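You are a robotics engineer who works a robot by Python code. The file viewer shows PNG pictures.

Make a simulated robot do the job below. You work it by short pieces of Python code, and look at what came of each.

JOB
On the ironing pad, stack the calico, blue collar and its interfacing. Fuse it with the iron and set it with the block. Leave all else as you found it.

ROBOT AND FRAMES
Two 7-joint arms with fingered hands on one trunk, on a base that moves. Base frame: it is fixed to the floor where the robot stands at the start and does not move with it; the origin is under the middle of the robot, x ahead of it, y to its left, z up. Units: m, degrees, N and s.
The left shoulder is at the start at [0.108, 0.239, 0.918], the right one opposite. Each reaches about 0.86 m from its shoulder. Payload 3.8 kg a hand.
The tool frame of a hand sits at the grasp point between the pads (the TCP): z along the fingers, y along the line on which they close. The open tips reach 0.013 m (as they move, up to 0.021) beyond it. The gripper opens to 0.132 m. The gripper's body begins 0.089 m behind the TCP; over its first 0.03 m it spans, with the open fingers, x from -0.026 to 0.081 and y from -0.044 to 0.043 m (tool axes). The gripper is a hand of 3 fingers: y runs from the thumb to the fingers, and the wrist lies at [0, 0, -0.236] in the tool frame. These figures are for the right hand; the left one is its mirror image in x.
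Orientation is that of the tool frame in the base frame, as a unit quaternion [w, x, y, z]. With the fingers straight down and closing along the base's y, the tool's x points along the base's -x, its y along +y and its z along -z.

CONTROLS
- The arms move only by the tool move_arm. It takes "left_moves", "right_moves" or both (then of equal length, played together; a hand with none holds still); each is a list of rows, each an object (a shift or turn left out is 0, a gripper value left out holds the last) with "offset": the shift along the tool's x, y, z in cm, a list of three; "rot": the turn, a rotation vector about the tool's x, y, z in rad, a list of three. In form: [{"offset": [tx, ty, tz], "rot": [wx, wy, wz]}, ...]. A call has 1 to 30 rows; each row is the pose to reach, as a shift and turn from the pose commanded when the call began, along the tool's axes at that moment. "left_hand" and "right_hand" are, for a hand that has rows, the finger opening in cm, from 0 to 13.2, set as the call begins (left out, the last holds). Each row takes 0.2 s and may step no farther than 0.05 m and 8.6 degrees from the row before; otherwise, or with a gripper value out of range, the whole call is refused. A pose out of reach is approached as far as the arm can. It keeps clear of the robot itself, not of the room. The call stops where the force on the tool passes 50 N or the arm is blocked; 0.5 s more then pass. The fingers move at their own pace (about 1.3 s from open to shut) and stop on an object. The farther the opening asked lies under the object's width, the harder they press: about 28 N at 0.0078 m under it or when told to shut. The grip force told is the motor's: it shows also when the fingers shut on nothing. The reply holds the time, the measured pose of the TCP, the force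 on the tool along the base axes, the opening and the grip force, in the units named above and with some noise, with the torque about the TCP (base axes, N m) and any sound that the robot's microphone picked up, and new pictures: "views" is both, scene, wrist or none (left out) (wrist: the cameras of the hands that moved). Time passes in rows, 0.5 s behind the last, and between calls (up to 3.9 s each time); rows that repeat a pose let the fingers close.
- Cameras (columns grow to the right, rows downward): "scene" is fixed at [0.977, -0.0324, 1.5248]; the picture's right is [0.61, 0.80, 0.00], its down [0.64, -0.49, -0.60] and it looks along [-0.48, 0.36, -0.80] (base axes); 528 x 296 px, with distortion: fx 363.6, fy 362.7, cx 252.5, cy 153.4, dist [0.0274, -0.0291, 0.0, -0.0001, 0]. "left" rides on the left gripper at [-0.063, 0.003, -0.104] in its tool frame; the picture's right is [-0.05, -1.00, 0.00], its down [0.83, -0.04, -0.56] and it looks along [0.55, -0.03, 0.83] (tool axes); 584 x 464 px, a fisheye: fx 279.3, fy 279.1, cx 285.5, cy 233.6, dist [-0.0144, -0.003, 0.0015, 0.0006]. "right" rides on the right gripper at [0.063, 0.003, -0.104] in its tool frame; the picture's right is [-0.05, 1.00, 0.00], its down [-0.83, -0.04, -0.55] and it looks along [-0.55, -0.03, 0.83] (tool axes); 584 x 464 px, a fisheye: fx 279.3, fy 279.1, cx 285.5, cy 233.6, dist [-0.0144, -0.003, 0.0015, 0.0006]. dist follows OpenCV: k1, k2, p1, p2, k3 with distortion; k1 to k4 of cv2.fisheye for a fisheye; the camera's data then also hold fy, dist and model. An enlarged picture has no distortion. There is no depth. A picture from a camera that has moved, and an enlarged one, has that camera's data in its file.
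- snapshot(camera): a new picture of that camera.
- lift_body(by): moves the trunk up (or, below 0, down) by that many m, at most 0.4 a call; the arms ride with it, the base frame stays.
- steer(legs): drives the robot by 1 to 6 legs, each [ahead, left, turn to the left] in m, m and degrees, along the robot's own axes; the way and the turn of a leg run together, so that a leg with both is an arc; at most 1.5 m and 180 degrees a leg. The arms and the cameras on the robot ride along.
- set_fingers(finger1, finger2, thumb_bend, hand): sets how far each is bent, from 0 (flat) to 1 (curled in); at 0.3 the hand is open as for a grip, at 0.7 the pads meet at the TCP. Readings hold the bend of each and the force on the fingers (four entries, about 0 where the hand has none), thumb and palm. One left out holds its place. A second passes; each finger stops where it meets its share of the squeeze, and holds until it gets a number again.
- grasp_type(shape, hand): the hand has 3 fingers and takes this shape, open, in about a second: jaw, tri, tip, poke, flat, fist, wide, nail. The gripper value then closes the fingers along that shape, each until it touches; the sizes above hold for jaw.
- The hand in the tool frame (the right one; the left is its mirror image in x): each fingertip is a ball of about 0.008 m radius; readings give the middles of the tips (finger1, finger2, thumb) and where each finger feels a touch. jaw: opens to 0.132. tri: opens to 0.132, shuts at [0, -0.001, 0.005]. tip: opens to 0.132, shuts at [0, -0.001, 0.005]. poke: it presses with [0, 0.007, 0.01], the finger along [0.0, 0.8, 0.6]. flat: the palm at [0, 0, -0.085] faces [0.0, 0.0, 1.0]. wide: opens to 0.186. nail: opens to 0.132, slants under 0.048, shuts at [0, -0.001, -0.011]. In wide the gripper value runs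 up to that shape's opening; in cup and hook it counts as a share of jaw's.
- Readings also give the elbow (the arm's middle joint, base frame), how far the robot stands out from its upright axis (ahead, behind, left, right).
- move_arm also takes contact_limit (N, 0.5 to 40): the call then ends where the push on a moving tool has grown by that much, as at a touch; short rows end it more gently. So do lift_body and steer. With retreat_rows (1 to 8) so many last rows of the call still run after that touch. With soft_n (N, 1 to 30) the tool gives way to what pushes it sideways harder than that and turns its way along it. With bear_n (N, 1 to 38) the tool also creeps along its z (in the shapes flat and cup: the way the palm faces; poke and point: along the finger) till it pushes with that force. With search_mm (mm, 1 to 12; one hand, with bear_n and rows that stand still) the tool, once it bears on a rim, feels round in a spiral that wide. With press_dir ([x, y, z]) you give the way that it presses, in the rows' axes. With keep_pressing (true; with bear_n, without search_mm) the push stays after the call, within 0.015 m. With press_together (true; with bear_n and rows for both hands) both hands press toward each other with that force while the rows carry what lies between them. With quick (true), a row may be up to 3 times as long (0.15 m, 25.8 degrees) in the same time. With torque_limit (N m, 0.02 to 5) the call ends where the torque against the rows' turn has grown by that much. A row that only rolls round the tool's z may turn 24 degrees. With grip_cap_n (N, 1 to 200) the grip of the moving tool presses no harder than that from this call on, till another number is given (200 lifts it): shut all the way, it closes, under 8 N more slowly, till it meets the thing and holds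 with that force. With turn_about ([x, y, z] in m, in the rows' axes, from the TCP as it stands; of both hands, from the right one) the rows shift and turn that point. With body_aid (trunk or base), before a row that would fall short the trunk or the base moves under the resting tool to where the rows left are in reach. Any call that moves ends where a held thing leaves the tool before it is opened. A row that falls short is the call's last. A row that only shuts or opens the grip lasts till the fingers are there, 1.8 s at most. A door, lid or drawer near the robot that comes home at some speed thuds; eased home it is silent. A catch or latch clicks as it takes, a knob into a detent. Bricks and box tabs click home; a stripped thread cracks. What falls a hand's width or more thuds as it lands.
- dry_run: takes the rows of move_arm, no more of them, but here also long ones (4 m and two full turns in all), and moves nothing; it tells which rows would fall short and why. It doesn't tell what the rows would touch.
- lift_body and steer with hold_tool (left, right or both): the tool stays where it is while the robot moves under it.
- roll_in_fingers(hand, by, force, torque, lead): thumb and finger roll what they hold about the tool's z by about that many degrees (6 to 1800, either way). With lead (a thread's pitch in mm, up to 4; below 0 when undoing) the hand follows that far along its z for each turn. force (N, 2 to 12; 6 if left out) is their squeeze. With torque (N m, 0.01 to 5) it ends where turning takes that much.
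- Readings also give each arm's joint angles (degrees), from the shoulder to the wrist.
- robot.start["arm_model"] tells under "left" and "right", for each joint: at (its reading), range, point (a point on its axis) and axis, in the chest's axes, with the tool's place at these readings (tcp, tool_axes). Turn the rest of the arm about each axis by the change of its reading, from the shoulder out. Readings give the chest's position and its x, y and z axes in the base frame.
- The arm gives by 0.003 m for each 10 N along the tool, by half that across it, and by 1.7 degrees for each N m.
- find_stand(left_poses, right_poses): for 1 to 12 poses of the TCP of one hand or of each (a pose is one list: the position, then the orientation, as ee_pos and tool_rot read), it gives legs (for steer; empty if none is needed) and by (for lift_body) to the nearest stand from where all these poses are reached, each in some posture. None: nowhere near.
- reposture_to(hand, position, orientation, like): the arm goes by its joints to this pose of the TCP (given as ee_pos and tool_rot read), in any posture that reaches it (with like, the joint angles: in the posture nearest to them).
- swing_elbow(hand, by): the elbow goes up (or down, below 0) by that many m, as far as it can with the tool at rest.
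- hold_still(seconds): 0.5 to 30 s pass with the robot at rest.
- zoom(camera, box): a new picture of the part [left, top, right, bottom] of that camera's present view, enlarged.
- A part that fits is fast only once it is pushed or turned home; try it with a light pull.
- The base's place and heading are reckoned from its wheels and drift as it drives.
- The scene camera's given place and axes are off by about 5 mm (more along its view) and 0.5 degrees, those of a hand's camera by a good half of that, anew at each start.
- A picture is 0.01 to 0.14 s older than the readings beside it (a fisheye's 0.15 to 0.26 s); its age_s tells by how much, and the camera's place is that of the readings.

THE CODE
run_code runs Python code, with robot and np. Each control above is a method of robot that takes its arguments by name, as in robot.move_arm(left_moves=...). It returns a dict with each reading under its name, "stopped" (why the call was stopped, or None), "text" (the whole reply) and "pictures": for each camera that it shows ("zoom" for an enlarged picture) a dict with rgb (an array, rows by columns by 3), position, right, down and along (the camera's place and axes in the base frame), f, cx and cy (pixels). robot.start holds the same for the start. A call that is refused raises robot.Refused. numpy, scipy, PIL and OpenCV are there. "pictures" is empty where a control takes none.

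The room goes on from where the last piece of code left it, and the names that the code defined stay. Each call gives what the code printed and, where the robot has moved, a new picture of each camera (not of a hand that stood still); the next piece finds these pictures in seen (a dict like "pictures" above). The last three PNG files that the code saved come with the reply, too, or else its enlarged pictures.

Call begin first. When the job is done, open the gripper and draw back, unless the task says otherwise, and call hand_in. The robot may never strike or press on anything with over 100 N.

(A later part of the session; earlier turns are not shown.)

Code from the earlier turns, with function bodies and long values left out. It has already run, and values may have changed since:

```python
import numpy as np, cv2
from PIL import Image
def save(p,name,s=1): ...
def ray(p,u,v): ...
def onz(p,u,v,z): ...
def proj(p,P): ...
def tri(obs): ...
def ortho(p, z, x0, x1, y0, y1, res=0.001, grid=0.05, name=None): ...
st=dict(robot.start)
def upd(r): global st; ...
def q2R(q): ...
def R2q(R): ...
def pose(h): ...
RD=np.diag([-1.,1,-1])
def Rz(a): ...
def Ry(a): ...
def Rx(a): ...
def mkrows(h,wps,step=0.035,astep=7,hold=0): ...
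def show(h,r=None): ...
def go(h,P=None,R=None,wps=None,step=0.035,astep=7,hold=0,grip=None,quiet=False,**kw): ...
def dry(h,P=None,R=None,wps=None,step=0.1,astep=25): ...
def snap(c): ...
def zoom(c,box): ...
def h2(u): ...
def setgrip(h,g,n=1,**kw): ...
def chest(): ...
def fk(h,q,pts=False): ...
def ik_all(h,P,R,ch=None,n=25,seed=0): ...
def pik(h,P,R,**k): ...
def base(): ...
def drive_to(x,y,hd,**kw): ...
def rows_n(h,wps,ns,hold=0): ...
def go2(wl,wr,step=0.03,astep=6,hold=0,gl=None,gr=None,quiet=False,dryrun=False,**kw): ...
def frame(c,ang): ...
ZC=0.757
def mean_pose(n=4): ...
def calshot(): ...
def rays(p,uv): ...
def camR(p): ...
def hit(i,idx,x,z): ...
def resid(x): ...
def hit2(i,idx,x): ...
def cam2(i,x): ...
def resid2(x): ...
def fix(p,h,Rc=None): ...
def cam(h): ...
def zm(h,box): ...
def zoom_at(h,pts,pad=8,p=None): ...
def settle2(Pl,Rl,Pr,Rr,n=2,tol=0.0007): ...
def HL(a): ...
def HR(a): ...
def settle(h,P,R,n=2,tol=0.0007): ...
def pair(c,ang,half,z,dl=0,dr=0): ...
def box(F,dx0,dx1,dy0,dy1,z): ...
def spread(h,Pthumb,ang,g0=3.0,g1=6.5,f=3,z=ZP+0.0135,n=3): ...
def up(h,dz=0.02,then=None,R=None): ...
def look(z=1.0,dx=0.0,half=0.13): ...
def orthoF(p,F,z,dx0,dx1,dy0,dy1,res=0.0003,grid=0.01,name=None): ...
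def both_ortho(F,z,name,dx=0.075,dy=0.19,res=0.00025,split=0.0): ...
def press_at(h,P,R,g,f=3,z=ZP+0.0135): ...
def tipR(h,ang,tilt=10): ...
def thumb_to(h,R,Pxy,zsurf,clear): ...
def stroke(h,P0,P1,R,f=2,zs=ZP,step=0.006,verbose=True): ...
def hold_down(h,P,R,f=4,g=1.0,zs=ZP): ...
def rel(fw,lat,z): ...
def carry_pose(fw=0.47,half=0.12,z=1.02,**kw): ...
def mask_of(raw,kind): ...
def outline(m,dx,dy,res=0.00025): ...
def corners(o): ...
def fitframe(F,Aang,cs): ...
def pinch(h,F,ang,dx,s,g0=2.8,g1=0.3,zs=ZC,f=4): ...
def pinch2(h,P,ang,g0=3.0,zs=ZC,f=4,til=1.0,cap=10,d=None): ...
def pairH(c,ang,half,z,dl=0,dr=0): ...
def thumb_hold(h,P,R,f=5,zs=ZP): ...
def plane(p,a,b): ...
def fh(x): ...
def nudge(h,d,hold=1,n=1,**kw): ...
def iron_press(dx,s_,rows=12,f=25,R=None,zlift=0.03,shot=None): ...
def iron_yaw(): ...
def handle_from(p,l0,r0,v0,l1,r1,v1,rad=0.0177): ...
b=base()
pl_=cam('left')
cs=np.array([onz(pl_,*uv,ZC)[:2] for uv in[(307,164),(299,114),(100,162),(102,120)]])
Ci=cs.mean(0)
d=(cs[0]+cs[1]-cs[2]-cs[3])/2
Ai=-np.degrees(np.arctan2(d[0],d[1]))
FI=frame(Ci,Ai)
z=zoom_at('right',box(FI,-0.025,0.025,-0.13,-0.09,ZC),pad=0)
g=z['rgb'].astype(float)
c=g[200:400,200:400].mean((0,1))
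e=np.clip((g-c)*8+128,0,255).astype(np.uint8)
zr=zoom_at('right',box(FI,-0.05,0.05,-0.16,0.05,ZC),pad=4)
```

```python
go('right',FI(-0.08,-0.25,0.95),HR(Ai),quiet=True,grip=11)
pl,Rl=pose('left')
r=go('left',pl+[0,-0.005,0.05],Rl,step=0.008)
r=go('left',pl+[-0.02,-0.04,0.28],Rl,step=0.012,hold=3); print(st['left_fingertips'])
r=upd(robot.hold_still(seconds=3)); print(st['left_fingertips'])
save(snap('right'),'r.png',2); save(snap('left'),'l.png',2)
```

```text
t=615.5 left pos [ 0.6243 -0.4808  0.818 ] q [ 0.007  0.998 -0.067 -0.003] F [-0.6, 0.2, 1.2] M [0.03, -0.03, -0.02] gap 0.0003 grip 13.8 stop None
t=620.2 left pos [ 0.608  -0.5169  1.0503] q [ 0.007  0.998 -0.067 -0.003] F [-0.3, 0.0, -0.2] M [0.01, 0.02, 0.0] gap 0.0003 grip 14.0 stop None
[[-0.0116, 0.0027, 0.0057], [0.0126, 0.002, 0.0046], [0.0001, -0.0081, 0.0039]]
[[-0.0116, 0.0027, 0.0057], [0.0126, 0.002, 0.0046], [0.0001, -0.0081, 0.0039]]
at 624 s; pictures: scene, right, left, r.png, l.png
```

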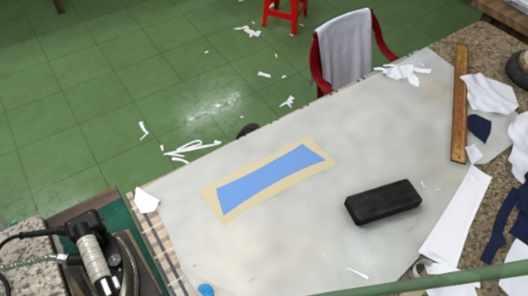

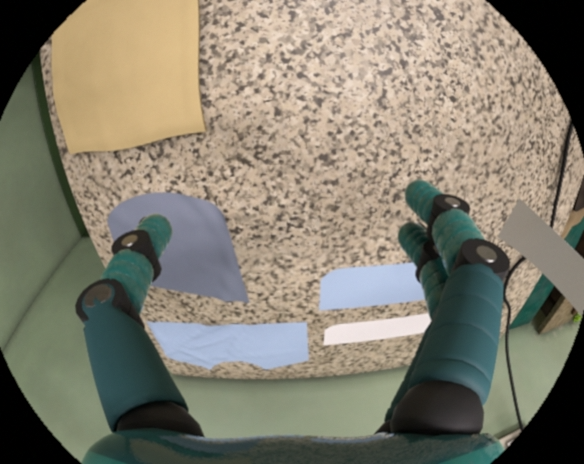

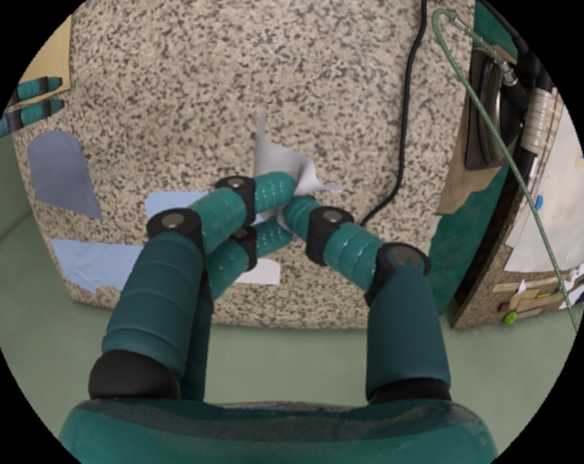

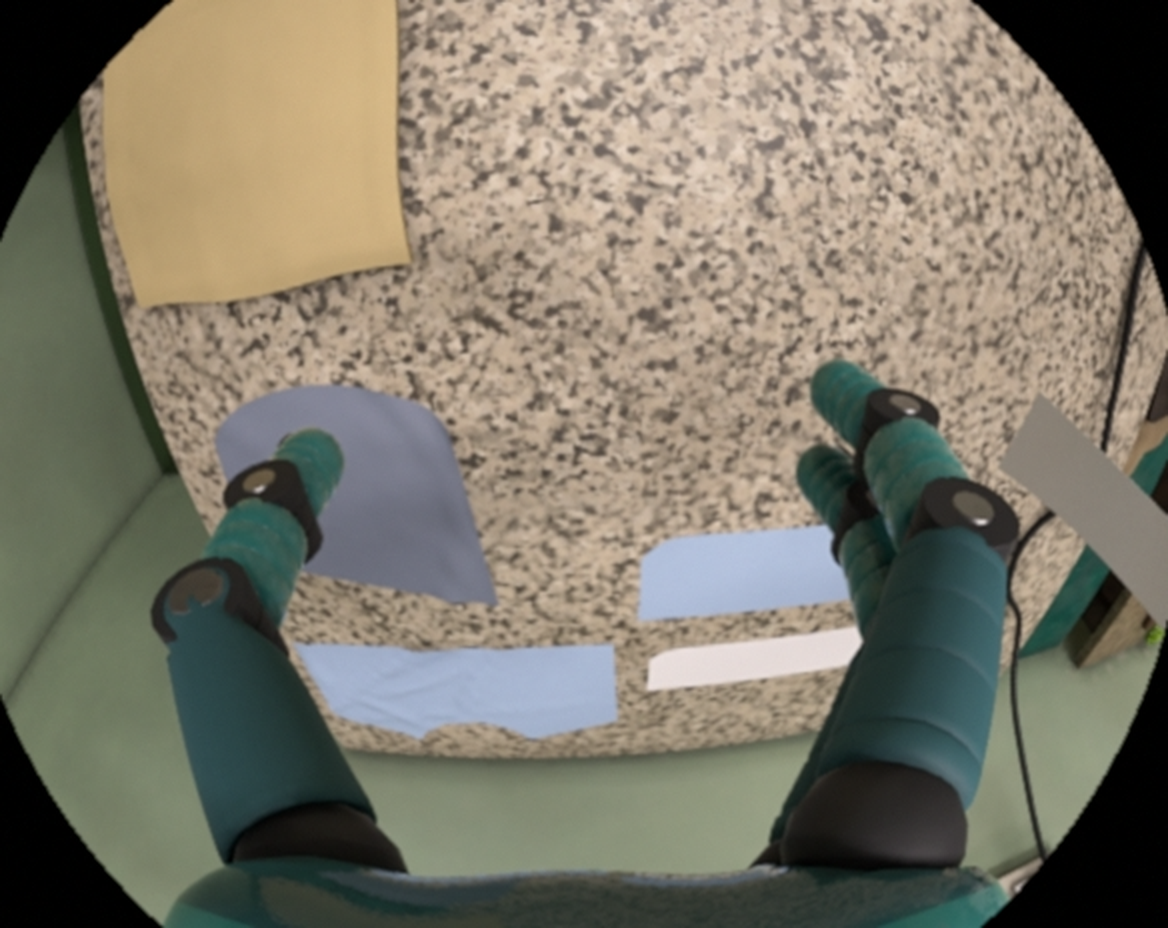

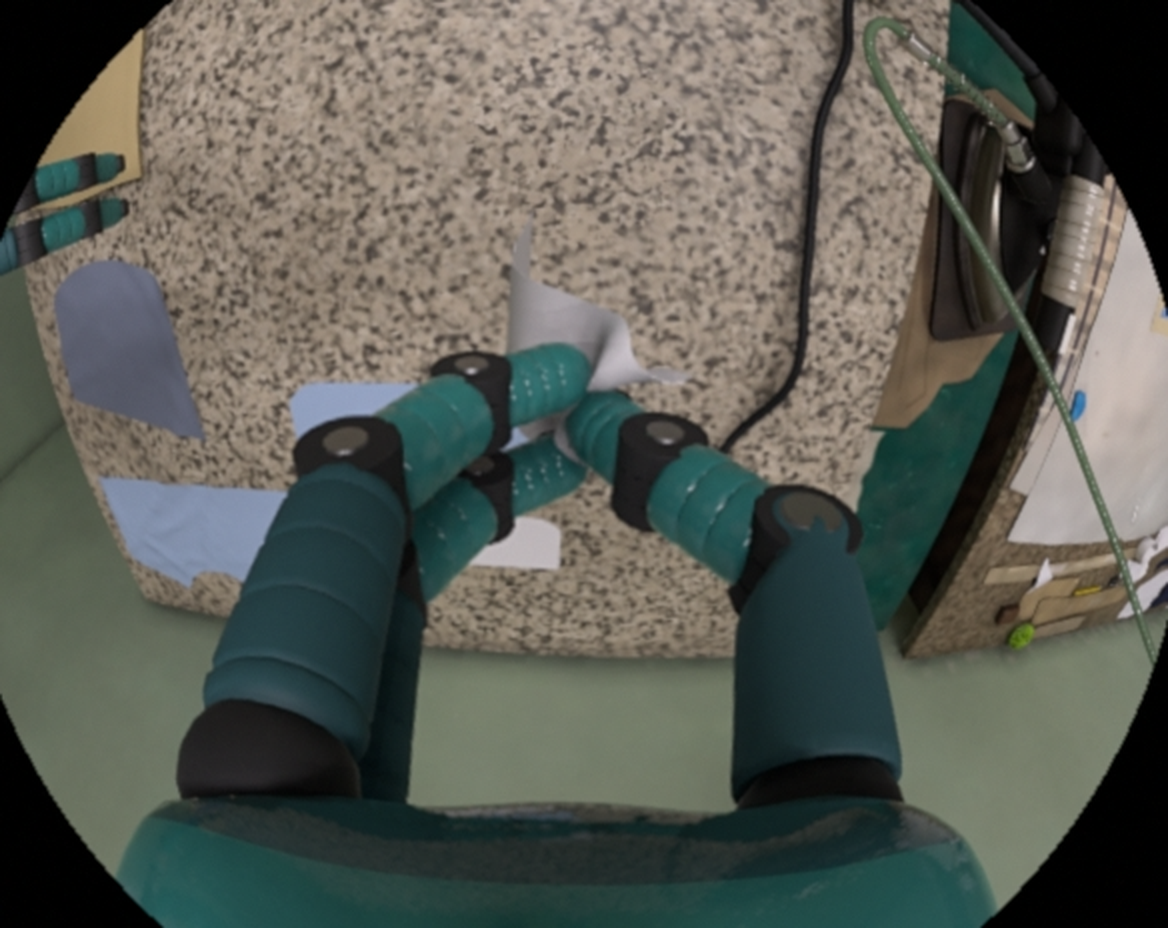

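```python
b=base()
go2([(rel(0.48,0.10,1.16),HL(b[2]))],[(rel(0.45,-0.22,1.05),HR(b[2]))],dryrun=True)
r=go2([(rel(0.48,0.10,1.16),HL(b[2]))],[(rel(0.45,-0.22,1.05),HR(b[2]))],step=0.012,hold=2)
print(st['left_joint angles'])
```

```text
every row is in reach
left fingertips at the last pose, as now bent (base frame): [[0.502, -0.421, 1.154], [0.526, -0.423, 1.155], [0.515, -0.412, 1.156]]
right fingertips at the last pose, as now bent (base frame): [[0.443, -0.67, 1.046], [0.467, -0.673, 1.046], [0.44, -0.798, 1.046]]
t=628.4 left pos [ 0.5131 -0.4202  1.1585] q [ 0.003  0.998 -0.061  0.   ] F [0.6, 0.8, -0.1] M [-0.05, -0.06, 0.01] gap 0.0003 grip 14.1 stop None
t=628.4 right pos [ 0.4477 -0.7338  1.05  ] q [0.002 0.061 0.998 0.005] F [0.0, 0.3, 0.0] M [0.01, -0.01, 0.01] gap 0.1106 grip 0.1 stop None
[129.7, 54.2, -72.9, 85.3, 115.4, -105.4, -25.4]
at 628 s; pictures: scene, right, left
```

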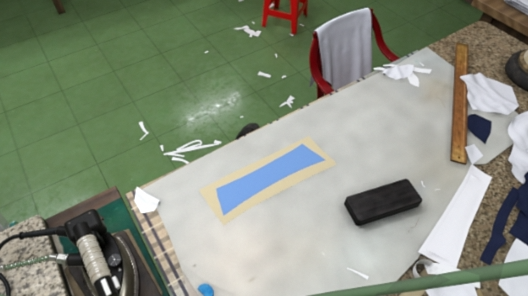

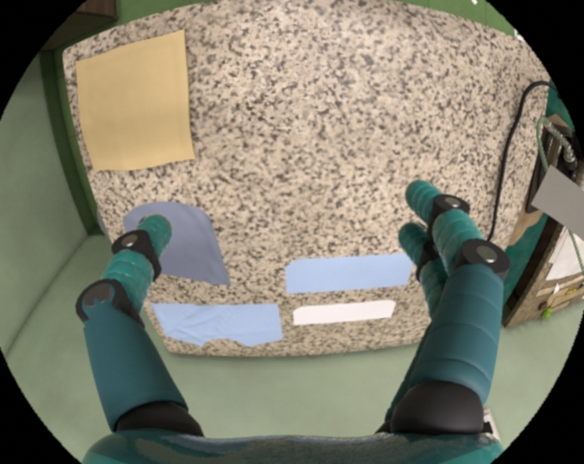

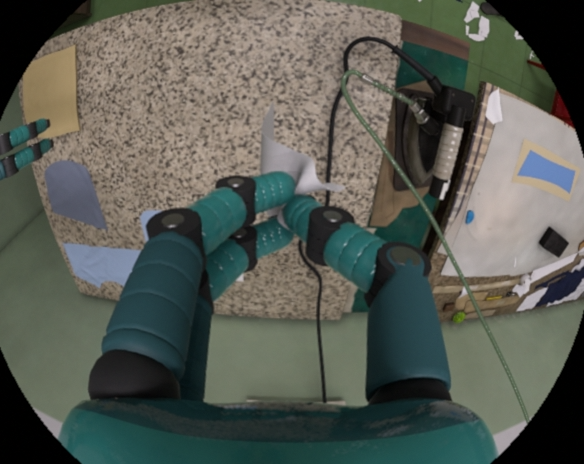

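```python
r=upd(robot.steer(legs=[[0,0.70,0]])); print(st['robot x, y, heading'],st['stopped'])
r=upd(robot.steer(legs=[[0.06,0,0]])); print(st['robot x, y, heading'],st['stopped'])
b=base(); AB=b[2]
r=go('right',rel(0.46,-0.10,1.0),HR(AB),hold=2,grip=13.2); show('left')
```

```text
[0.1124, 0.2257, -7.8] None
[0.1691, 0.2157, -7.4] None
t=641.6 right pos [0.6117 0.0575 1.0014] q [0.001 0.064 0.998 0.005] F [0.2, -0.5, 0.1] M [-0.01, 0.01, -0.01] gap 0.1321 grip 0.2 stop None
t=641.6 left pos [0.6538 0.2525 1.1596] q [ 0.004  0.998 -0.065  0.   ] F [0.2, 0.0, 0.1] M [0.0, 0.01, -0.03] gap 0.0003 grip 14.0 stop None
at 642 s; pictures: scene, right, left
```

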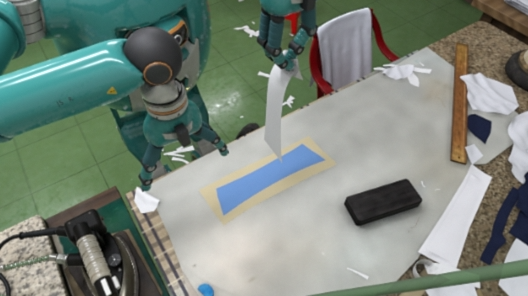

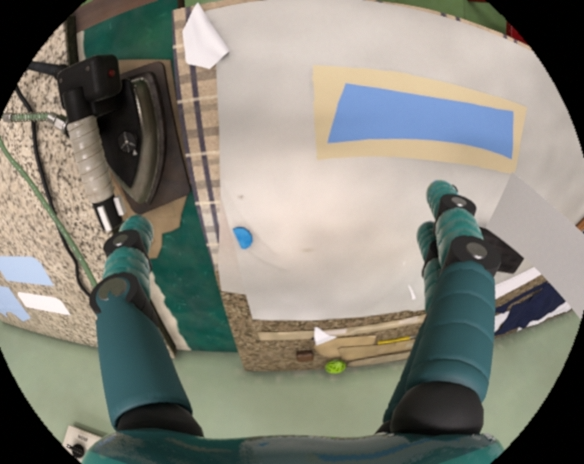

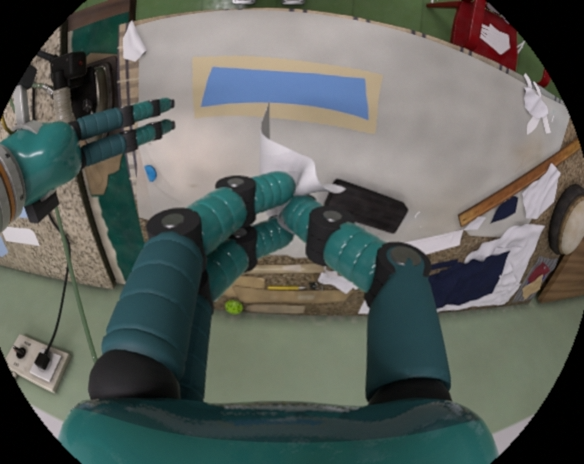

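```python
pr_=cam('right'); ZV=0.786
cs=np.array([onz(pr_,*uv,ZV)[:2] for uv in[(512,159),(514,111),(327,143),(346,83)]]); print(cs)
C=cs.mean(0); d=(cs[0]+cs[1]-cs[2]-cs[3])/2; AP=-np.degrees(np.arctan2(d[0],d[1])); FP=frame(C,AP); print(C,AP)
z1=zoom('scene',[250,70,310,160])
pl,Rl=pose('left')
go('left',pl,Rz(-115)@Rl,astep=5,hold=4,quiet=True)
z2=zoom('scene',[250,70,310,160]); z3=zoom('scene',[266,90,300,130])
go('left',pl,Rl,astep=5,hold=3,quiet=True)
Image.fromarray(np.vstack([z1['rgb'],z2['rgb'],z3['rgb']])).resize((1056,1776),Image.LANCZOS).save('z1.png')
```

```text
[[0.68879118 0.39575533]
 [0.61302393 0.39020449]
 [0.64231861 0.10378152]
 [0.57403401 0.13510714]]
[0.62954193 0.25621212] -8.878881661467728
at 654 s; pictures: scene, z1.png
```

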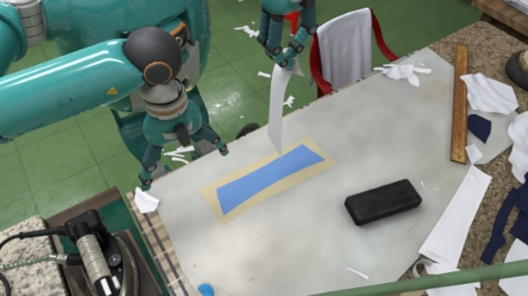

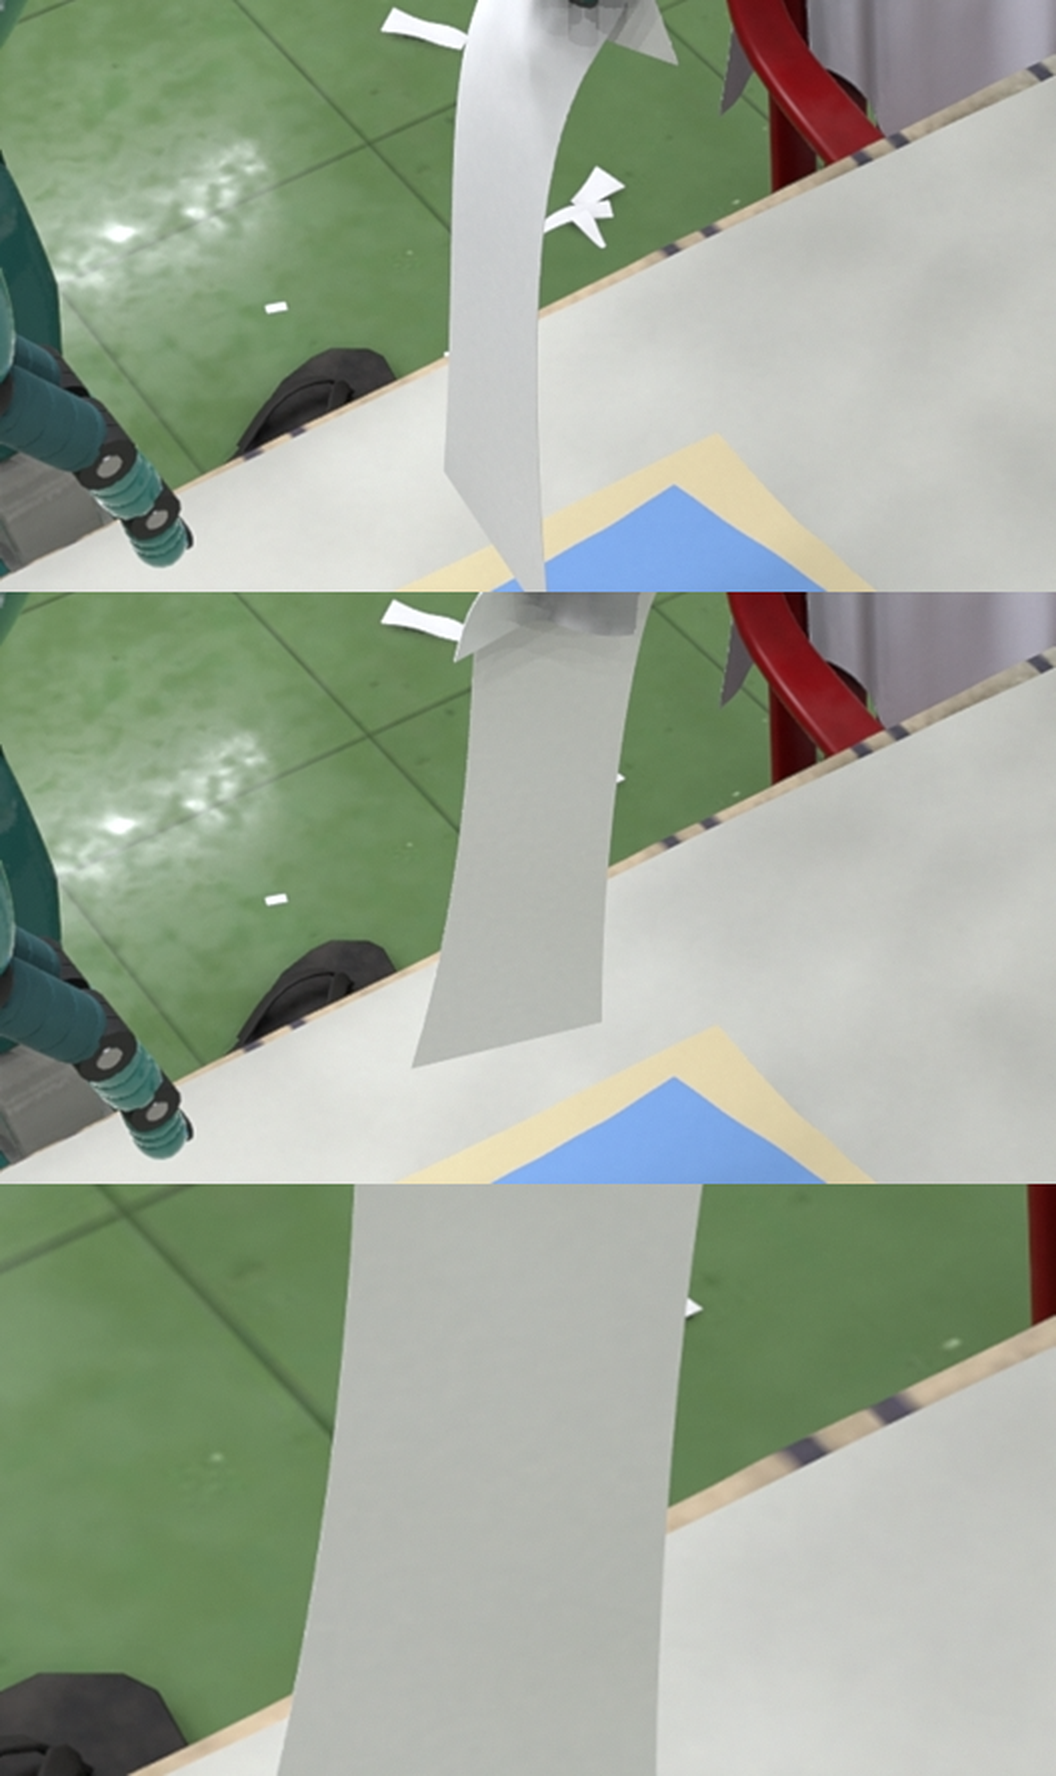

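```python
RRs=Rz(AP+90)@RD; RLi=HL(AP-3.0)
go2([(FP(-0.003,-0.05,1.10),RLi),(FP(-0.003,-0.135,ZV+0.235),RLi)],[(FP(-0.03,-0.36,1.02),Rz(AP+45)@RD),(FP(-0.01,-0.36,1.0),RRs)],dryrun=True)
go('right',FP(-0.01,-0.36,1.0),RRs,quiet=True)
r=go('left',FP(-0.003,-0.135,ZV+0.235),RLi,step=0.01,hold=6)
save(zoom('scene',[150,80,350,240]),'z1.png',2); save(snap('right'),'r.png',2)
```

```text
every row is in reach
left fingertips at the last pose, as now bent (base frame): [[0.594, 0.122, 1.015], [0.617, 0.118, 1.016], [0.608, 0.13, 1.017]]
right fingertips at the last pose, as now bent (base frame): [[0.489, -0.098, 0.993], [0.493, -0.074, 0.993], [0.639, -0.109, 0.995]]
t=662.8 left pos [0.606  0.1227 1.0223] q [ 0.006  0.995 -0.101  0.002] F [0.1, 0.1, 0.0] M [-0.01, 0.01, -0.02] gap 0.0003 grip 13.8 stop None
at 663 s; pictures: scene, right, left, z1.png, r.png
```

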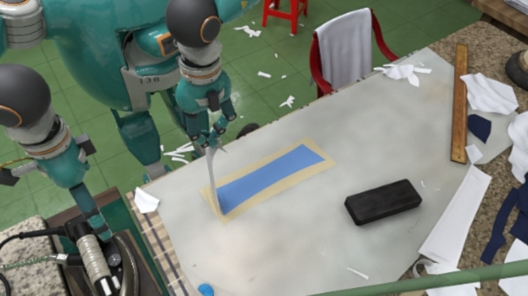

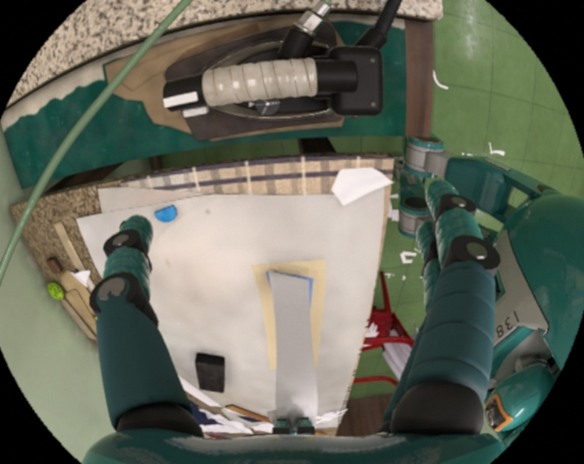

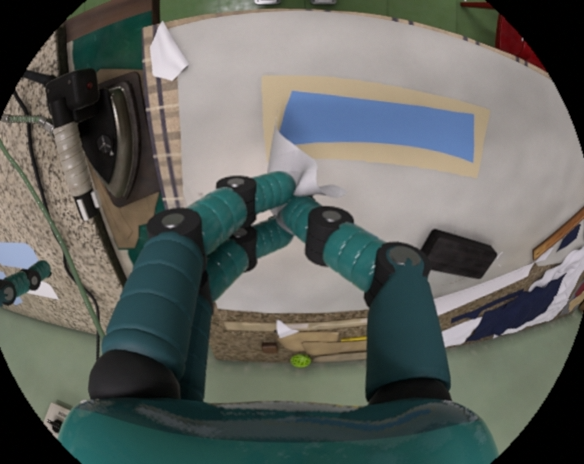

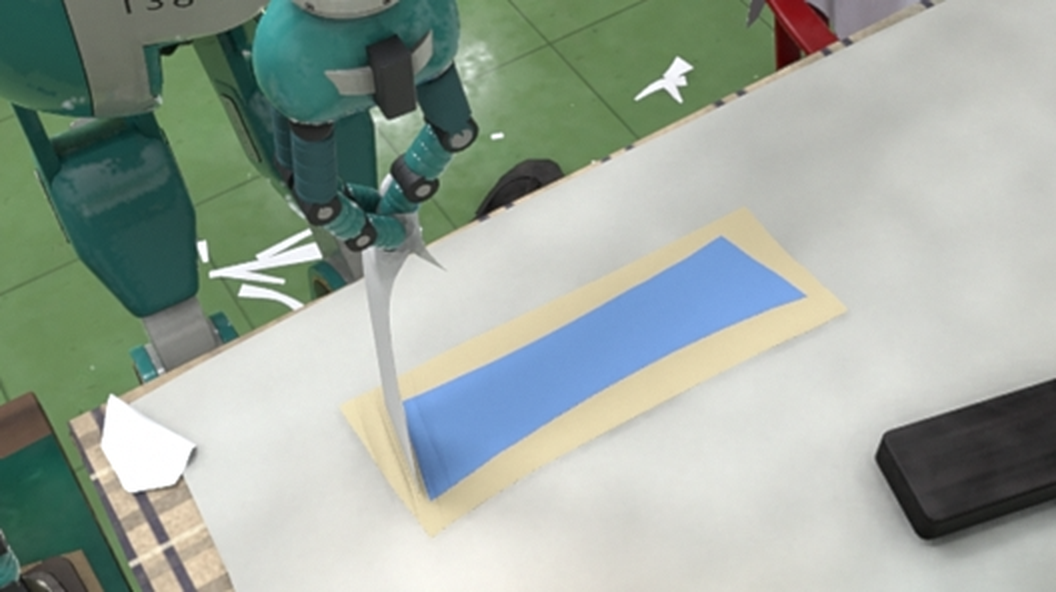

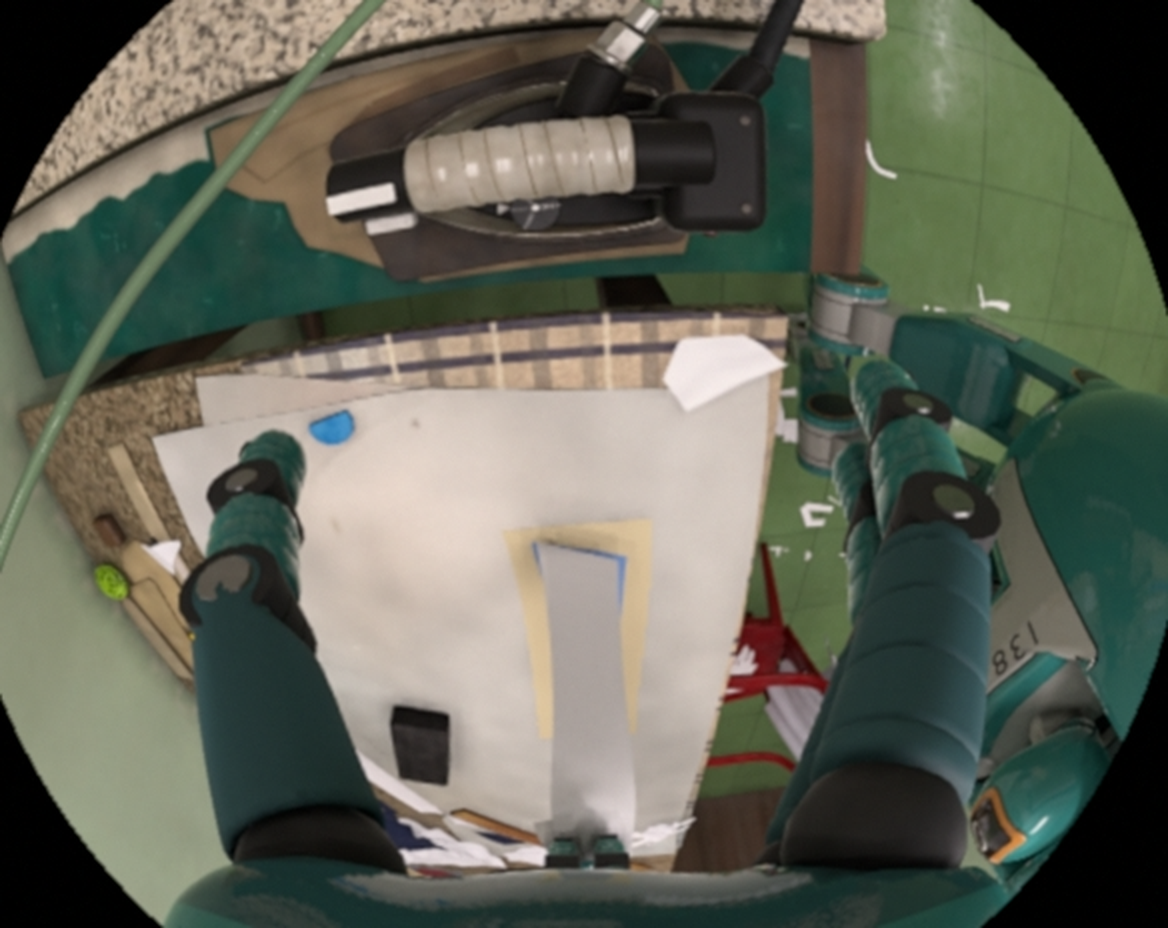

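```python
r=go('left',wps=[(FP(-0.004,-0.125,ZV+0.218),RLi),(FP(-0.004,-0.10,ZV+0.195),RLi),(FP(-0.004,-0.04,ZV+0.135),RLi)],step=0.007,hold=2)
save(zoom('scene',[150,80,350,240]),'z1.png',2)
zr=zoom_at('right',box(FP,-0.06,0.06,-0.18,-0.02,ZV),pad=3); _=orthoF(zr,FP,ZV,-0.06,0.06,-0.18,0.0,0.0002,name='o1.png')
```

```text
t=667.8 left pos [0.6202 0.2169 0.9196] q [ 0.002  0.994 -0.105 -0.001] F [-0.3, -0.1, -0.5] M [-0.03, 0.01, 0.0] gap 0.0003 grip 14.3 stop None
at 668 s; pictures: scene, left, z1.png, o1.png
```

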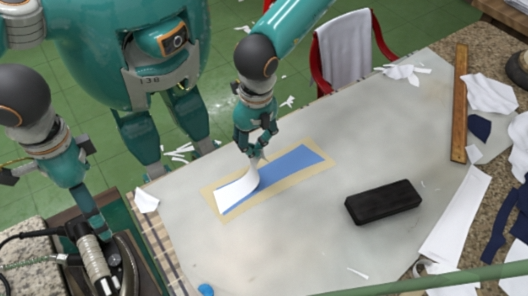

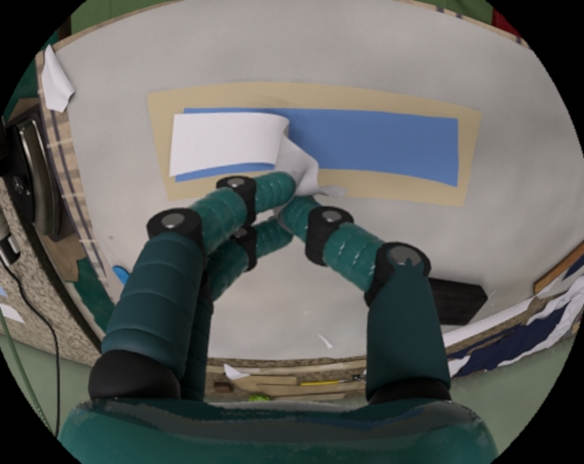

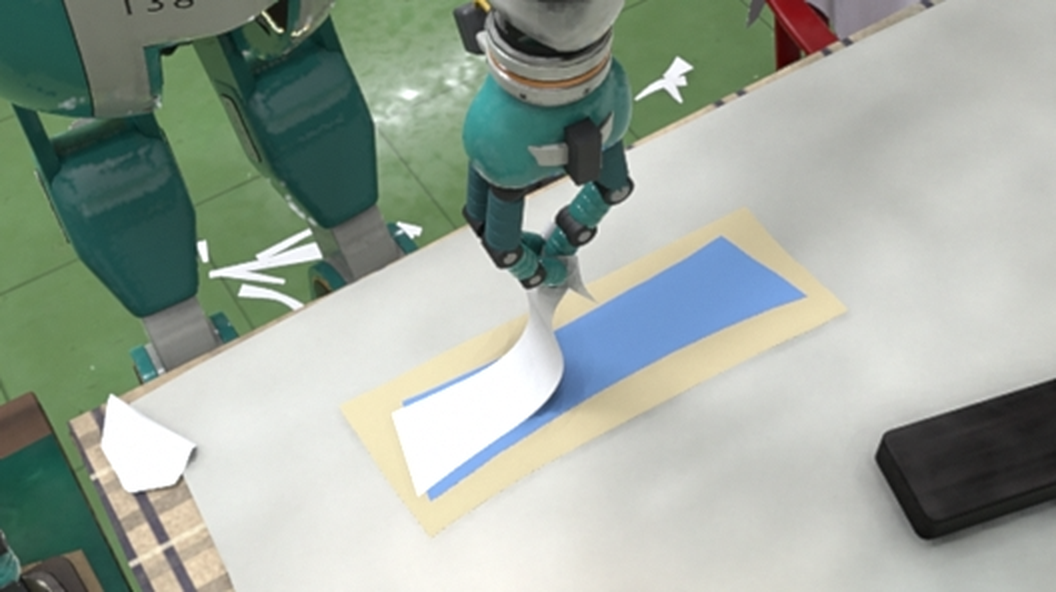

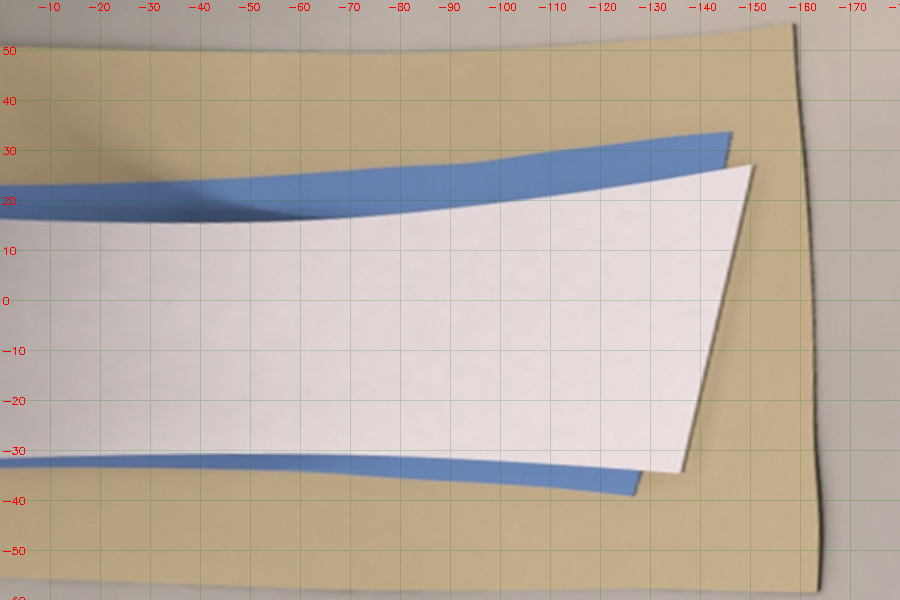

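```python
r=go('left',wps=[(FP(-0.001,0.02,ZV+0.075),RLi),(FP(0.0,0.05,ZV+0.038),RLi)],step=0.006,hold=2)
go('right',FP(0.02,-0.16,0.93),HR(AP),quiet=True,hold=2)
def rview(name='o1.png',s1=0.08):
    zr=zoom_at('right',box(FP,-0.05,0.05,-0.17,s1-0.03,ZV),pad=3); return orthoF(zr,FP,ZV,-0.06,0.06,-0.17,s1,0.0002,name=name)[1]
_=rview()
save(zoom('scene',[190,110,350,230]),'z1.png',2)
```

```text
t=672.9 left pos [0.6365 0.3061 0.8233] q [ 0.01   0.994 -0.105 -0.001] F [0.4, 1.0, 0.4] M [0.02, 0.04, -0.04] gap 0.0003 grip 14.1 stop None
at 676 s; pictures: scene, right, left, o1.png, z1.png
```

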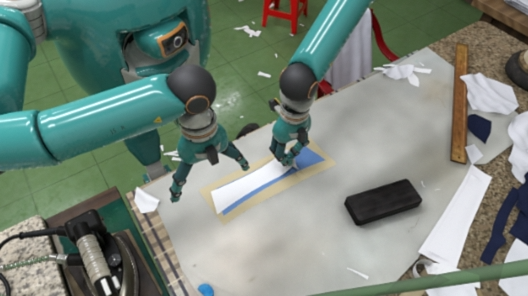

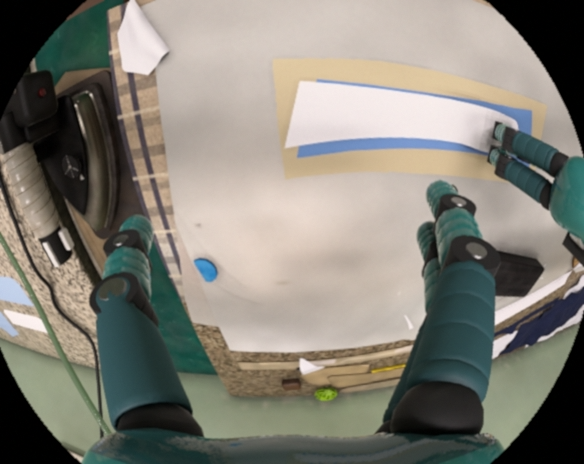

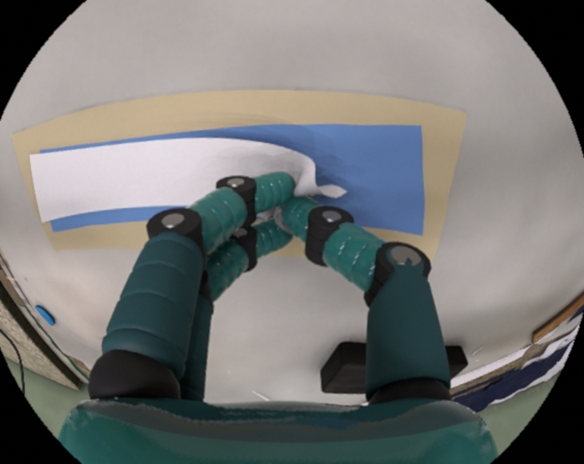

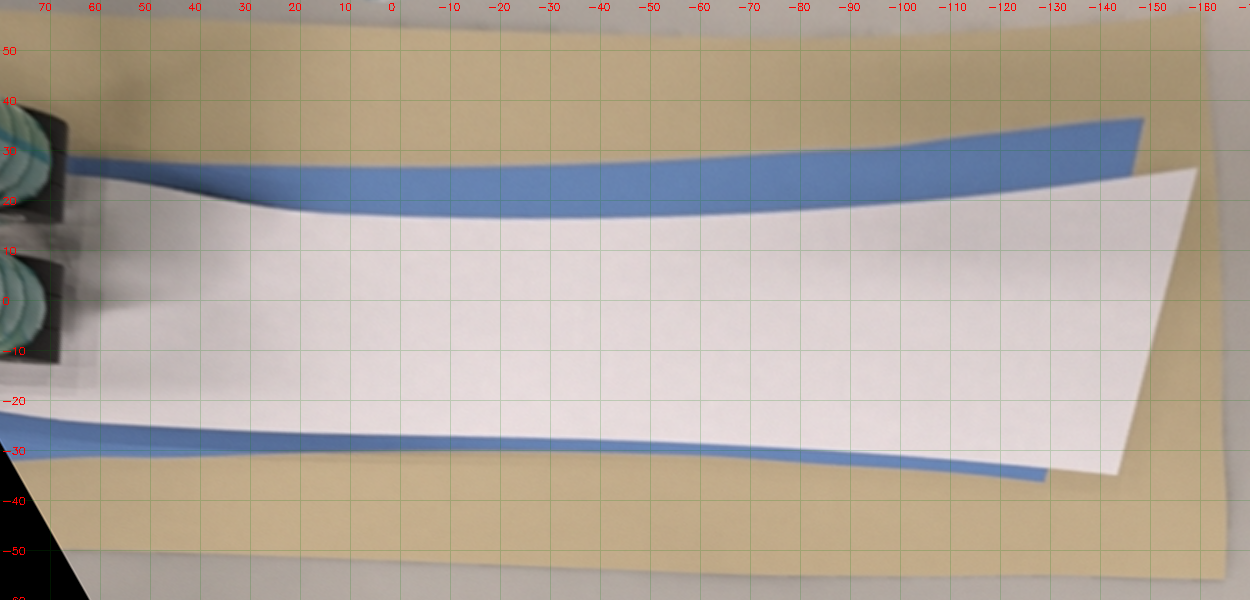

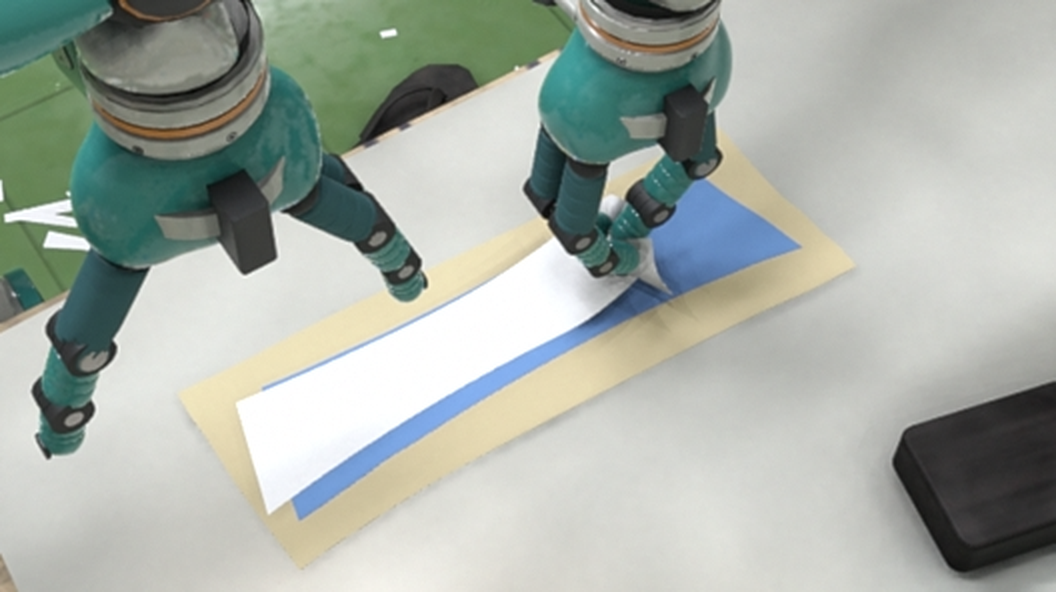

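```python
RLi=HL(AP-2.0)
r=go('left',FP(0.003,0.062,ZV+0.036),RLi,step=0.002,hold=2)
_=rview()
```

```text
t=677.9 left pos [0.6412 0.318  0.8202] q [ 0.004  0.996 -0.093 -0.002] F [-0.2, -0.1, -0.9] M [0.02, 0.02, -0.01] gap 0.0003 grip 14.1 stop None
at 678 s; pictures: scene, left, o1.png
```

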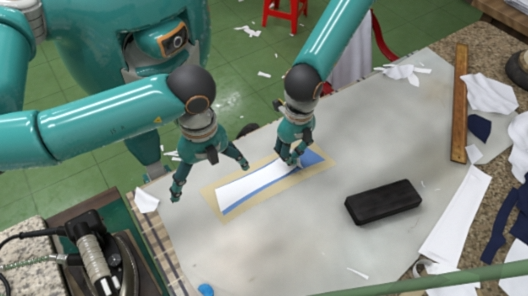

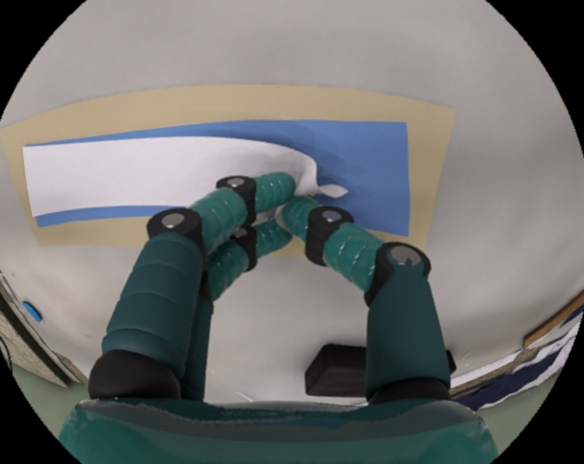

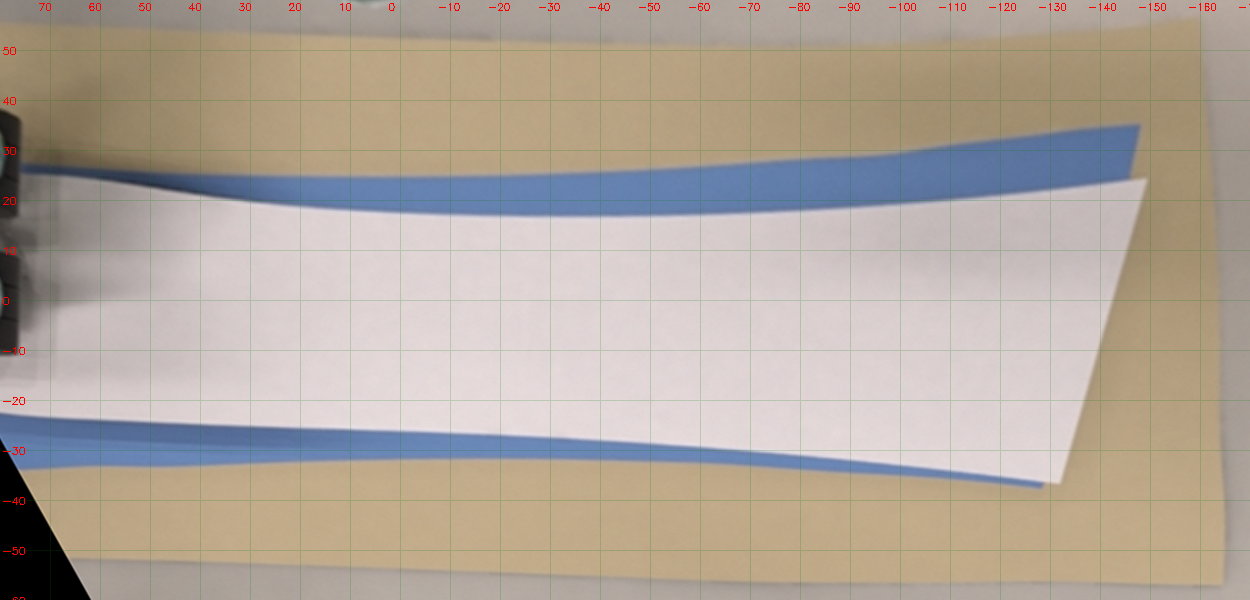

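```python
RLi=HL(AP+2.0)
r=go('left',wps=[(FP(0.002,0.062,ZV+0.034),RLi),(FP(0.002,0.065,ZV+0.034),RLi)],step=0.001,astep=1,hold=2)
_=rview()
```

```text
t=679.8 left pos [0.6412 0.3179 0.8198] q [ 0.006  0.998 -0.06   0.   ] F [-0.7, -0.1, 0.5] M [0.01, -0.01, 0.02] gap 0.0003 grip 14.3 stop None
at 680 s; pictures: scene, left, o1.png
```

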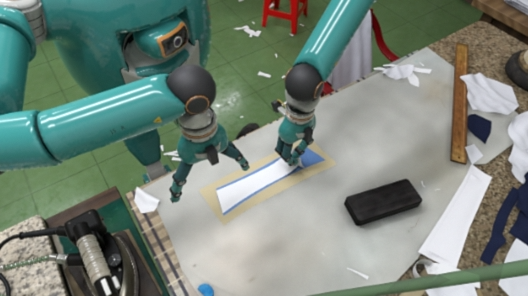

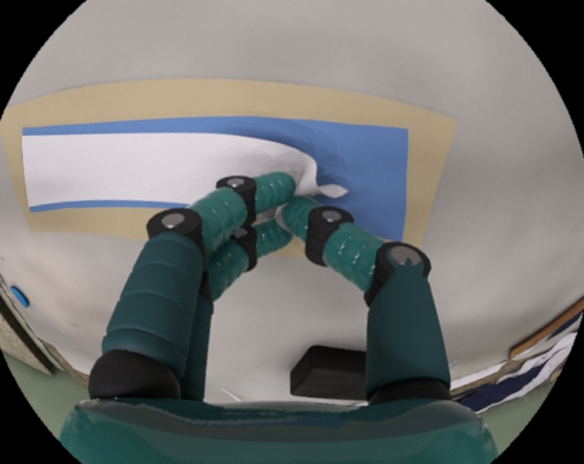

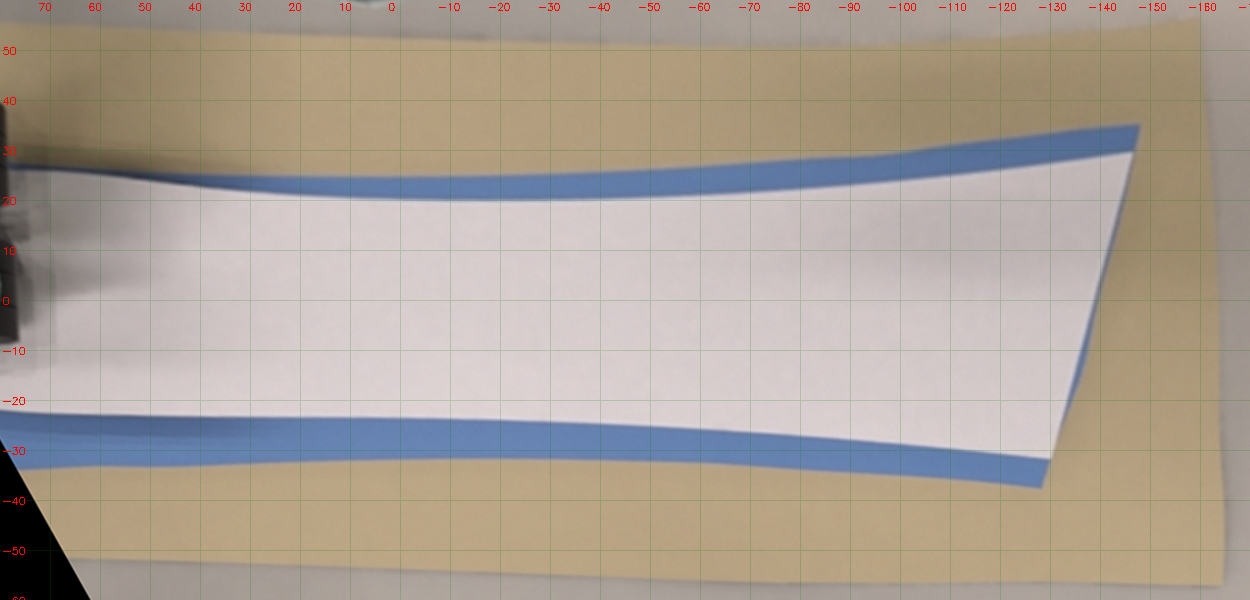

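```python
def inF(h,F=None):
    F=F or FP; p=pose(h)[0]; o=F(0,0,0); return np.round(np.array([(p-o)@(F(1,0,0)-o),(p-o)@(F(0,1,0)-o),p[2]-ZV])*1000,1)
print(inF('left'))
ex=FP(1,0,0)-FP(0,0,0); ey=FP(0,1,0)-FP(0,0,0); ez=np.array([0,0,1.])
r=nudge('left',-0.0035*ex+0.005*ey-0.004*ez,n=5,hold=2); print(inF('left'))
_=rview('o1.png')
r=nudge('left',0.002*ey-0.009*ez,n=5,hold=2); print(inF('left')); show('left')
_=rview('o2.png')
save(zoom('scene',[270,125,340,180]),'z1.png',2)
```

```text
[ 2.  62.7 33.8]
[-1.4 68.9 30.8]
[ 0.  70.8 20.4]
t=682.8 left pos [0.6405 0.3262 0.8064] q [ 0.006  0.998 -0.06   0.001] F [0.2, 0.7, 0.2] M [-0.01, 0.0, -0.03] gap 0.0003 grip 14.3 stop None
at 683 s; pictures: scene, left, o1.png, o2.png, z1.png
```

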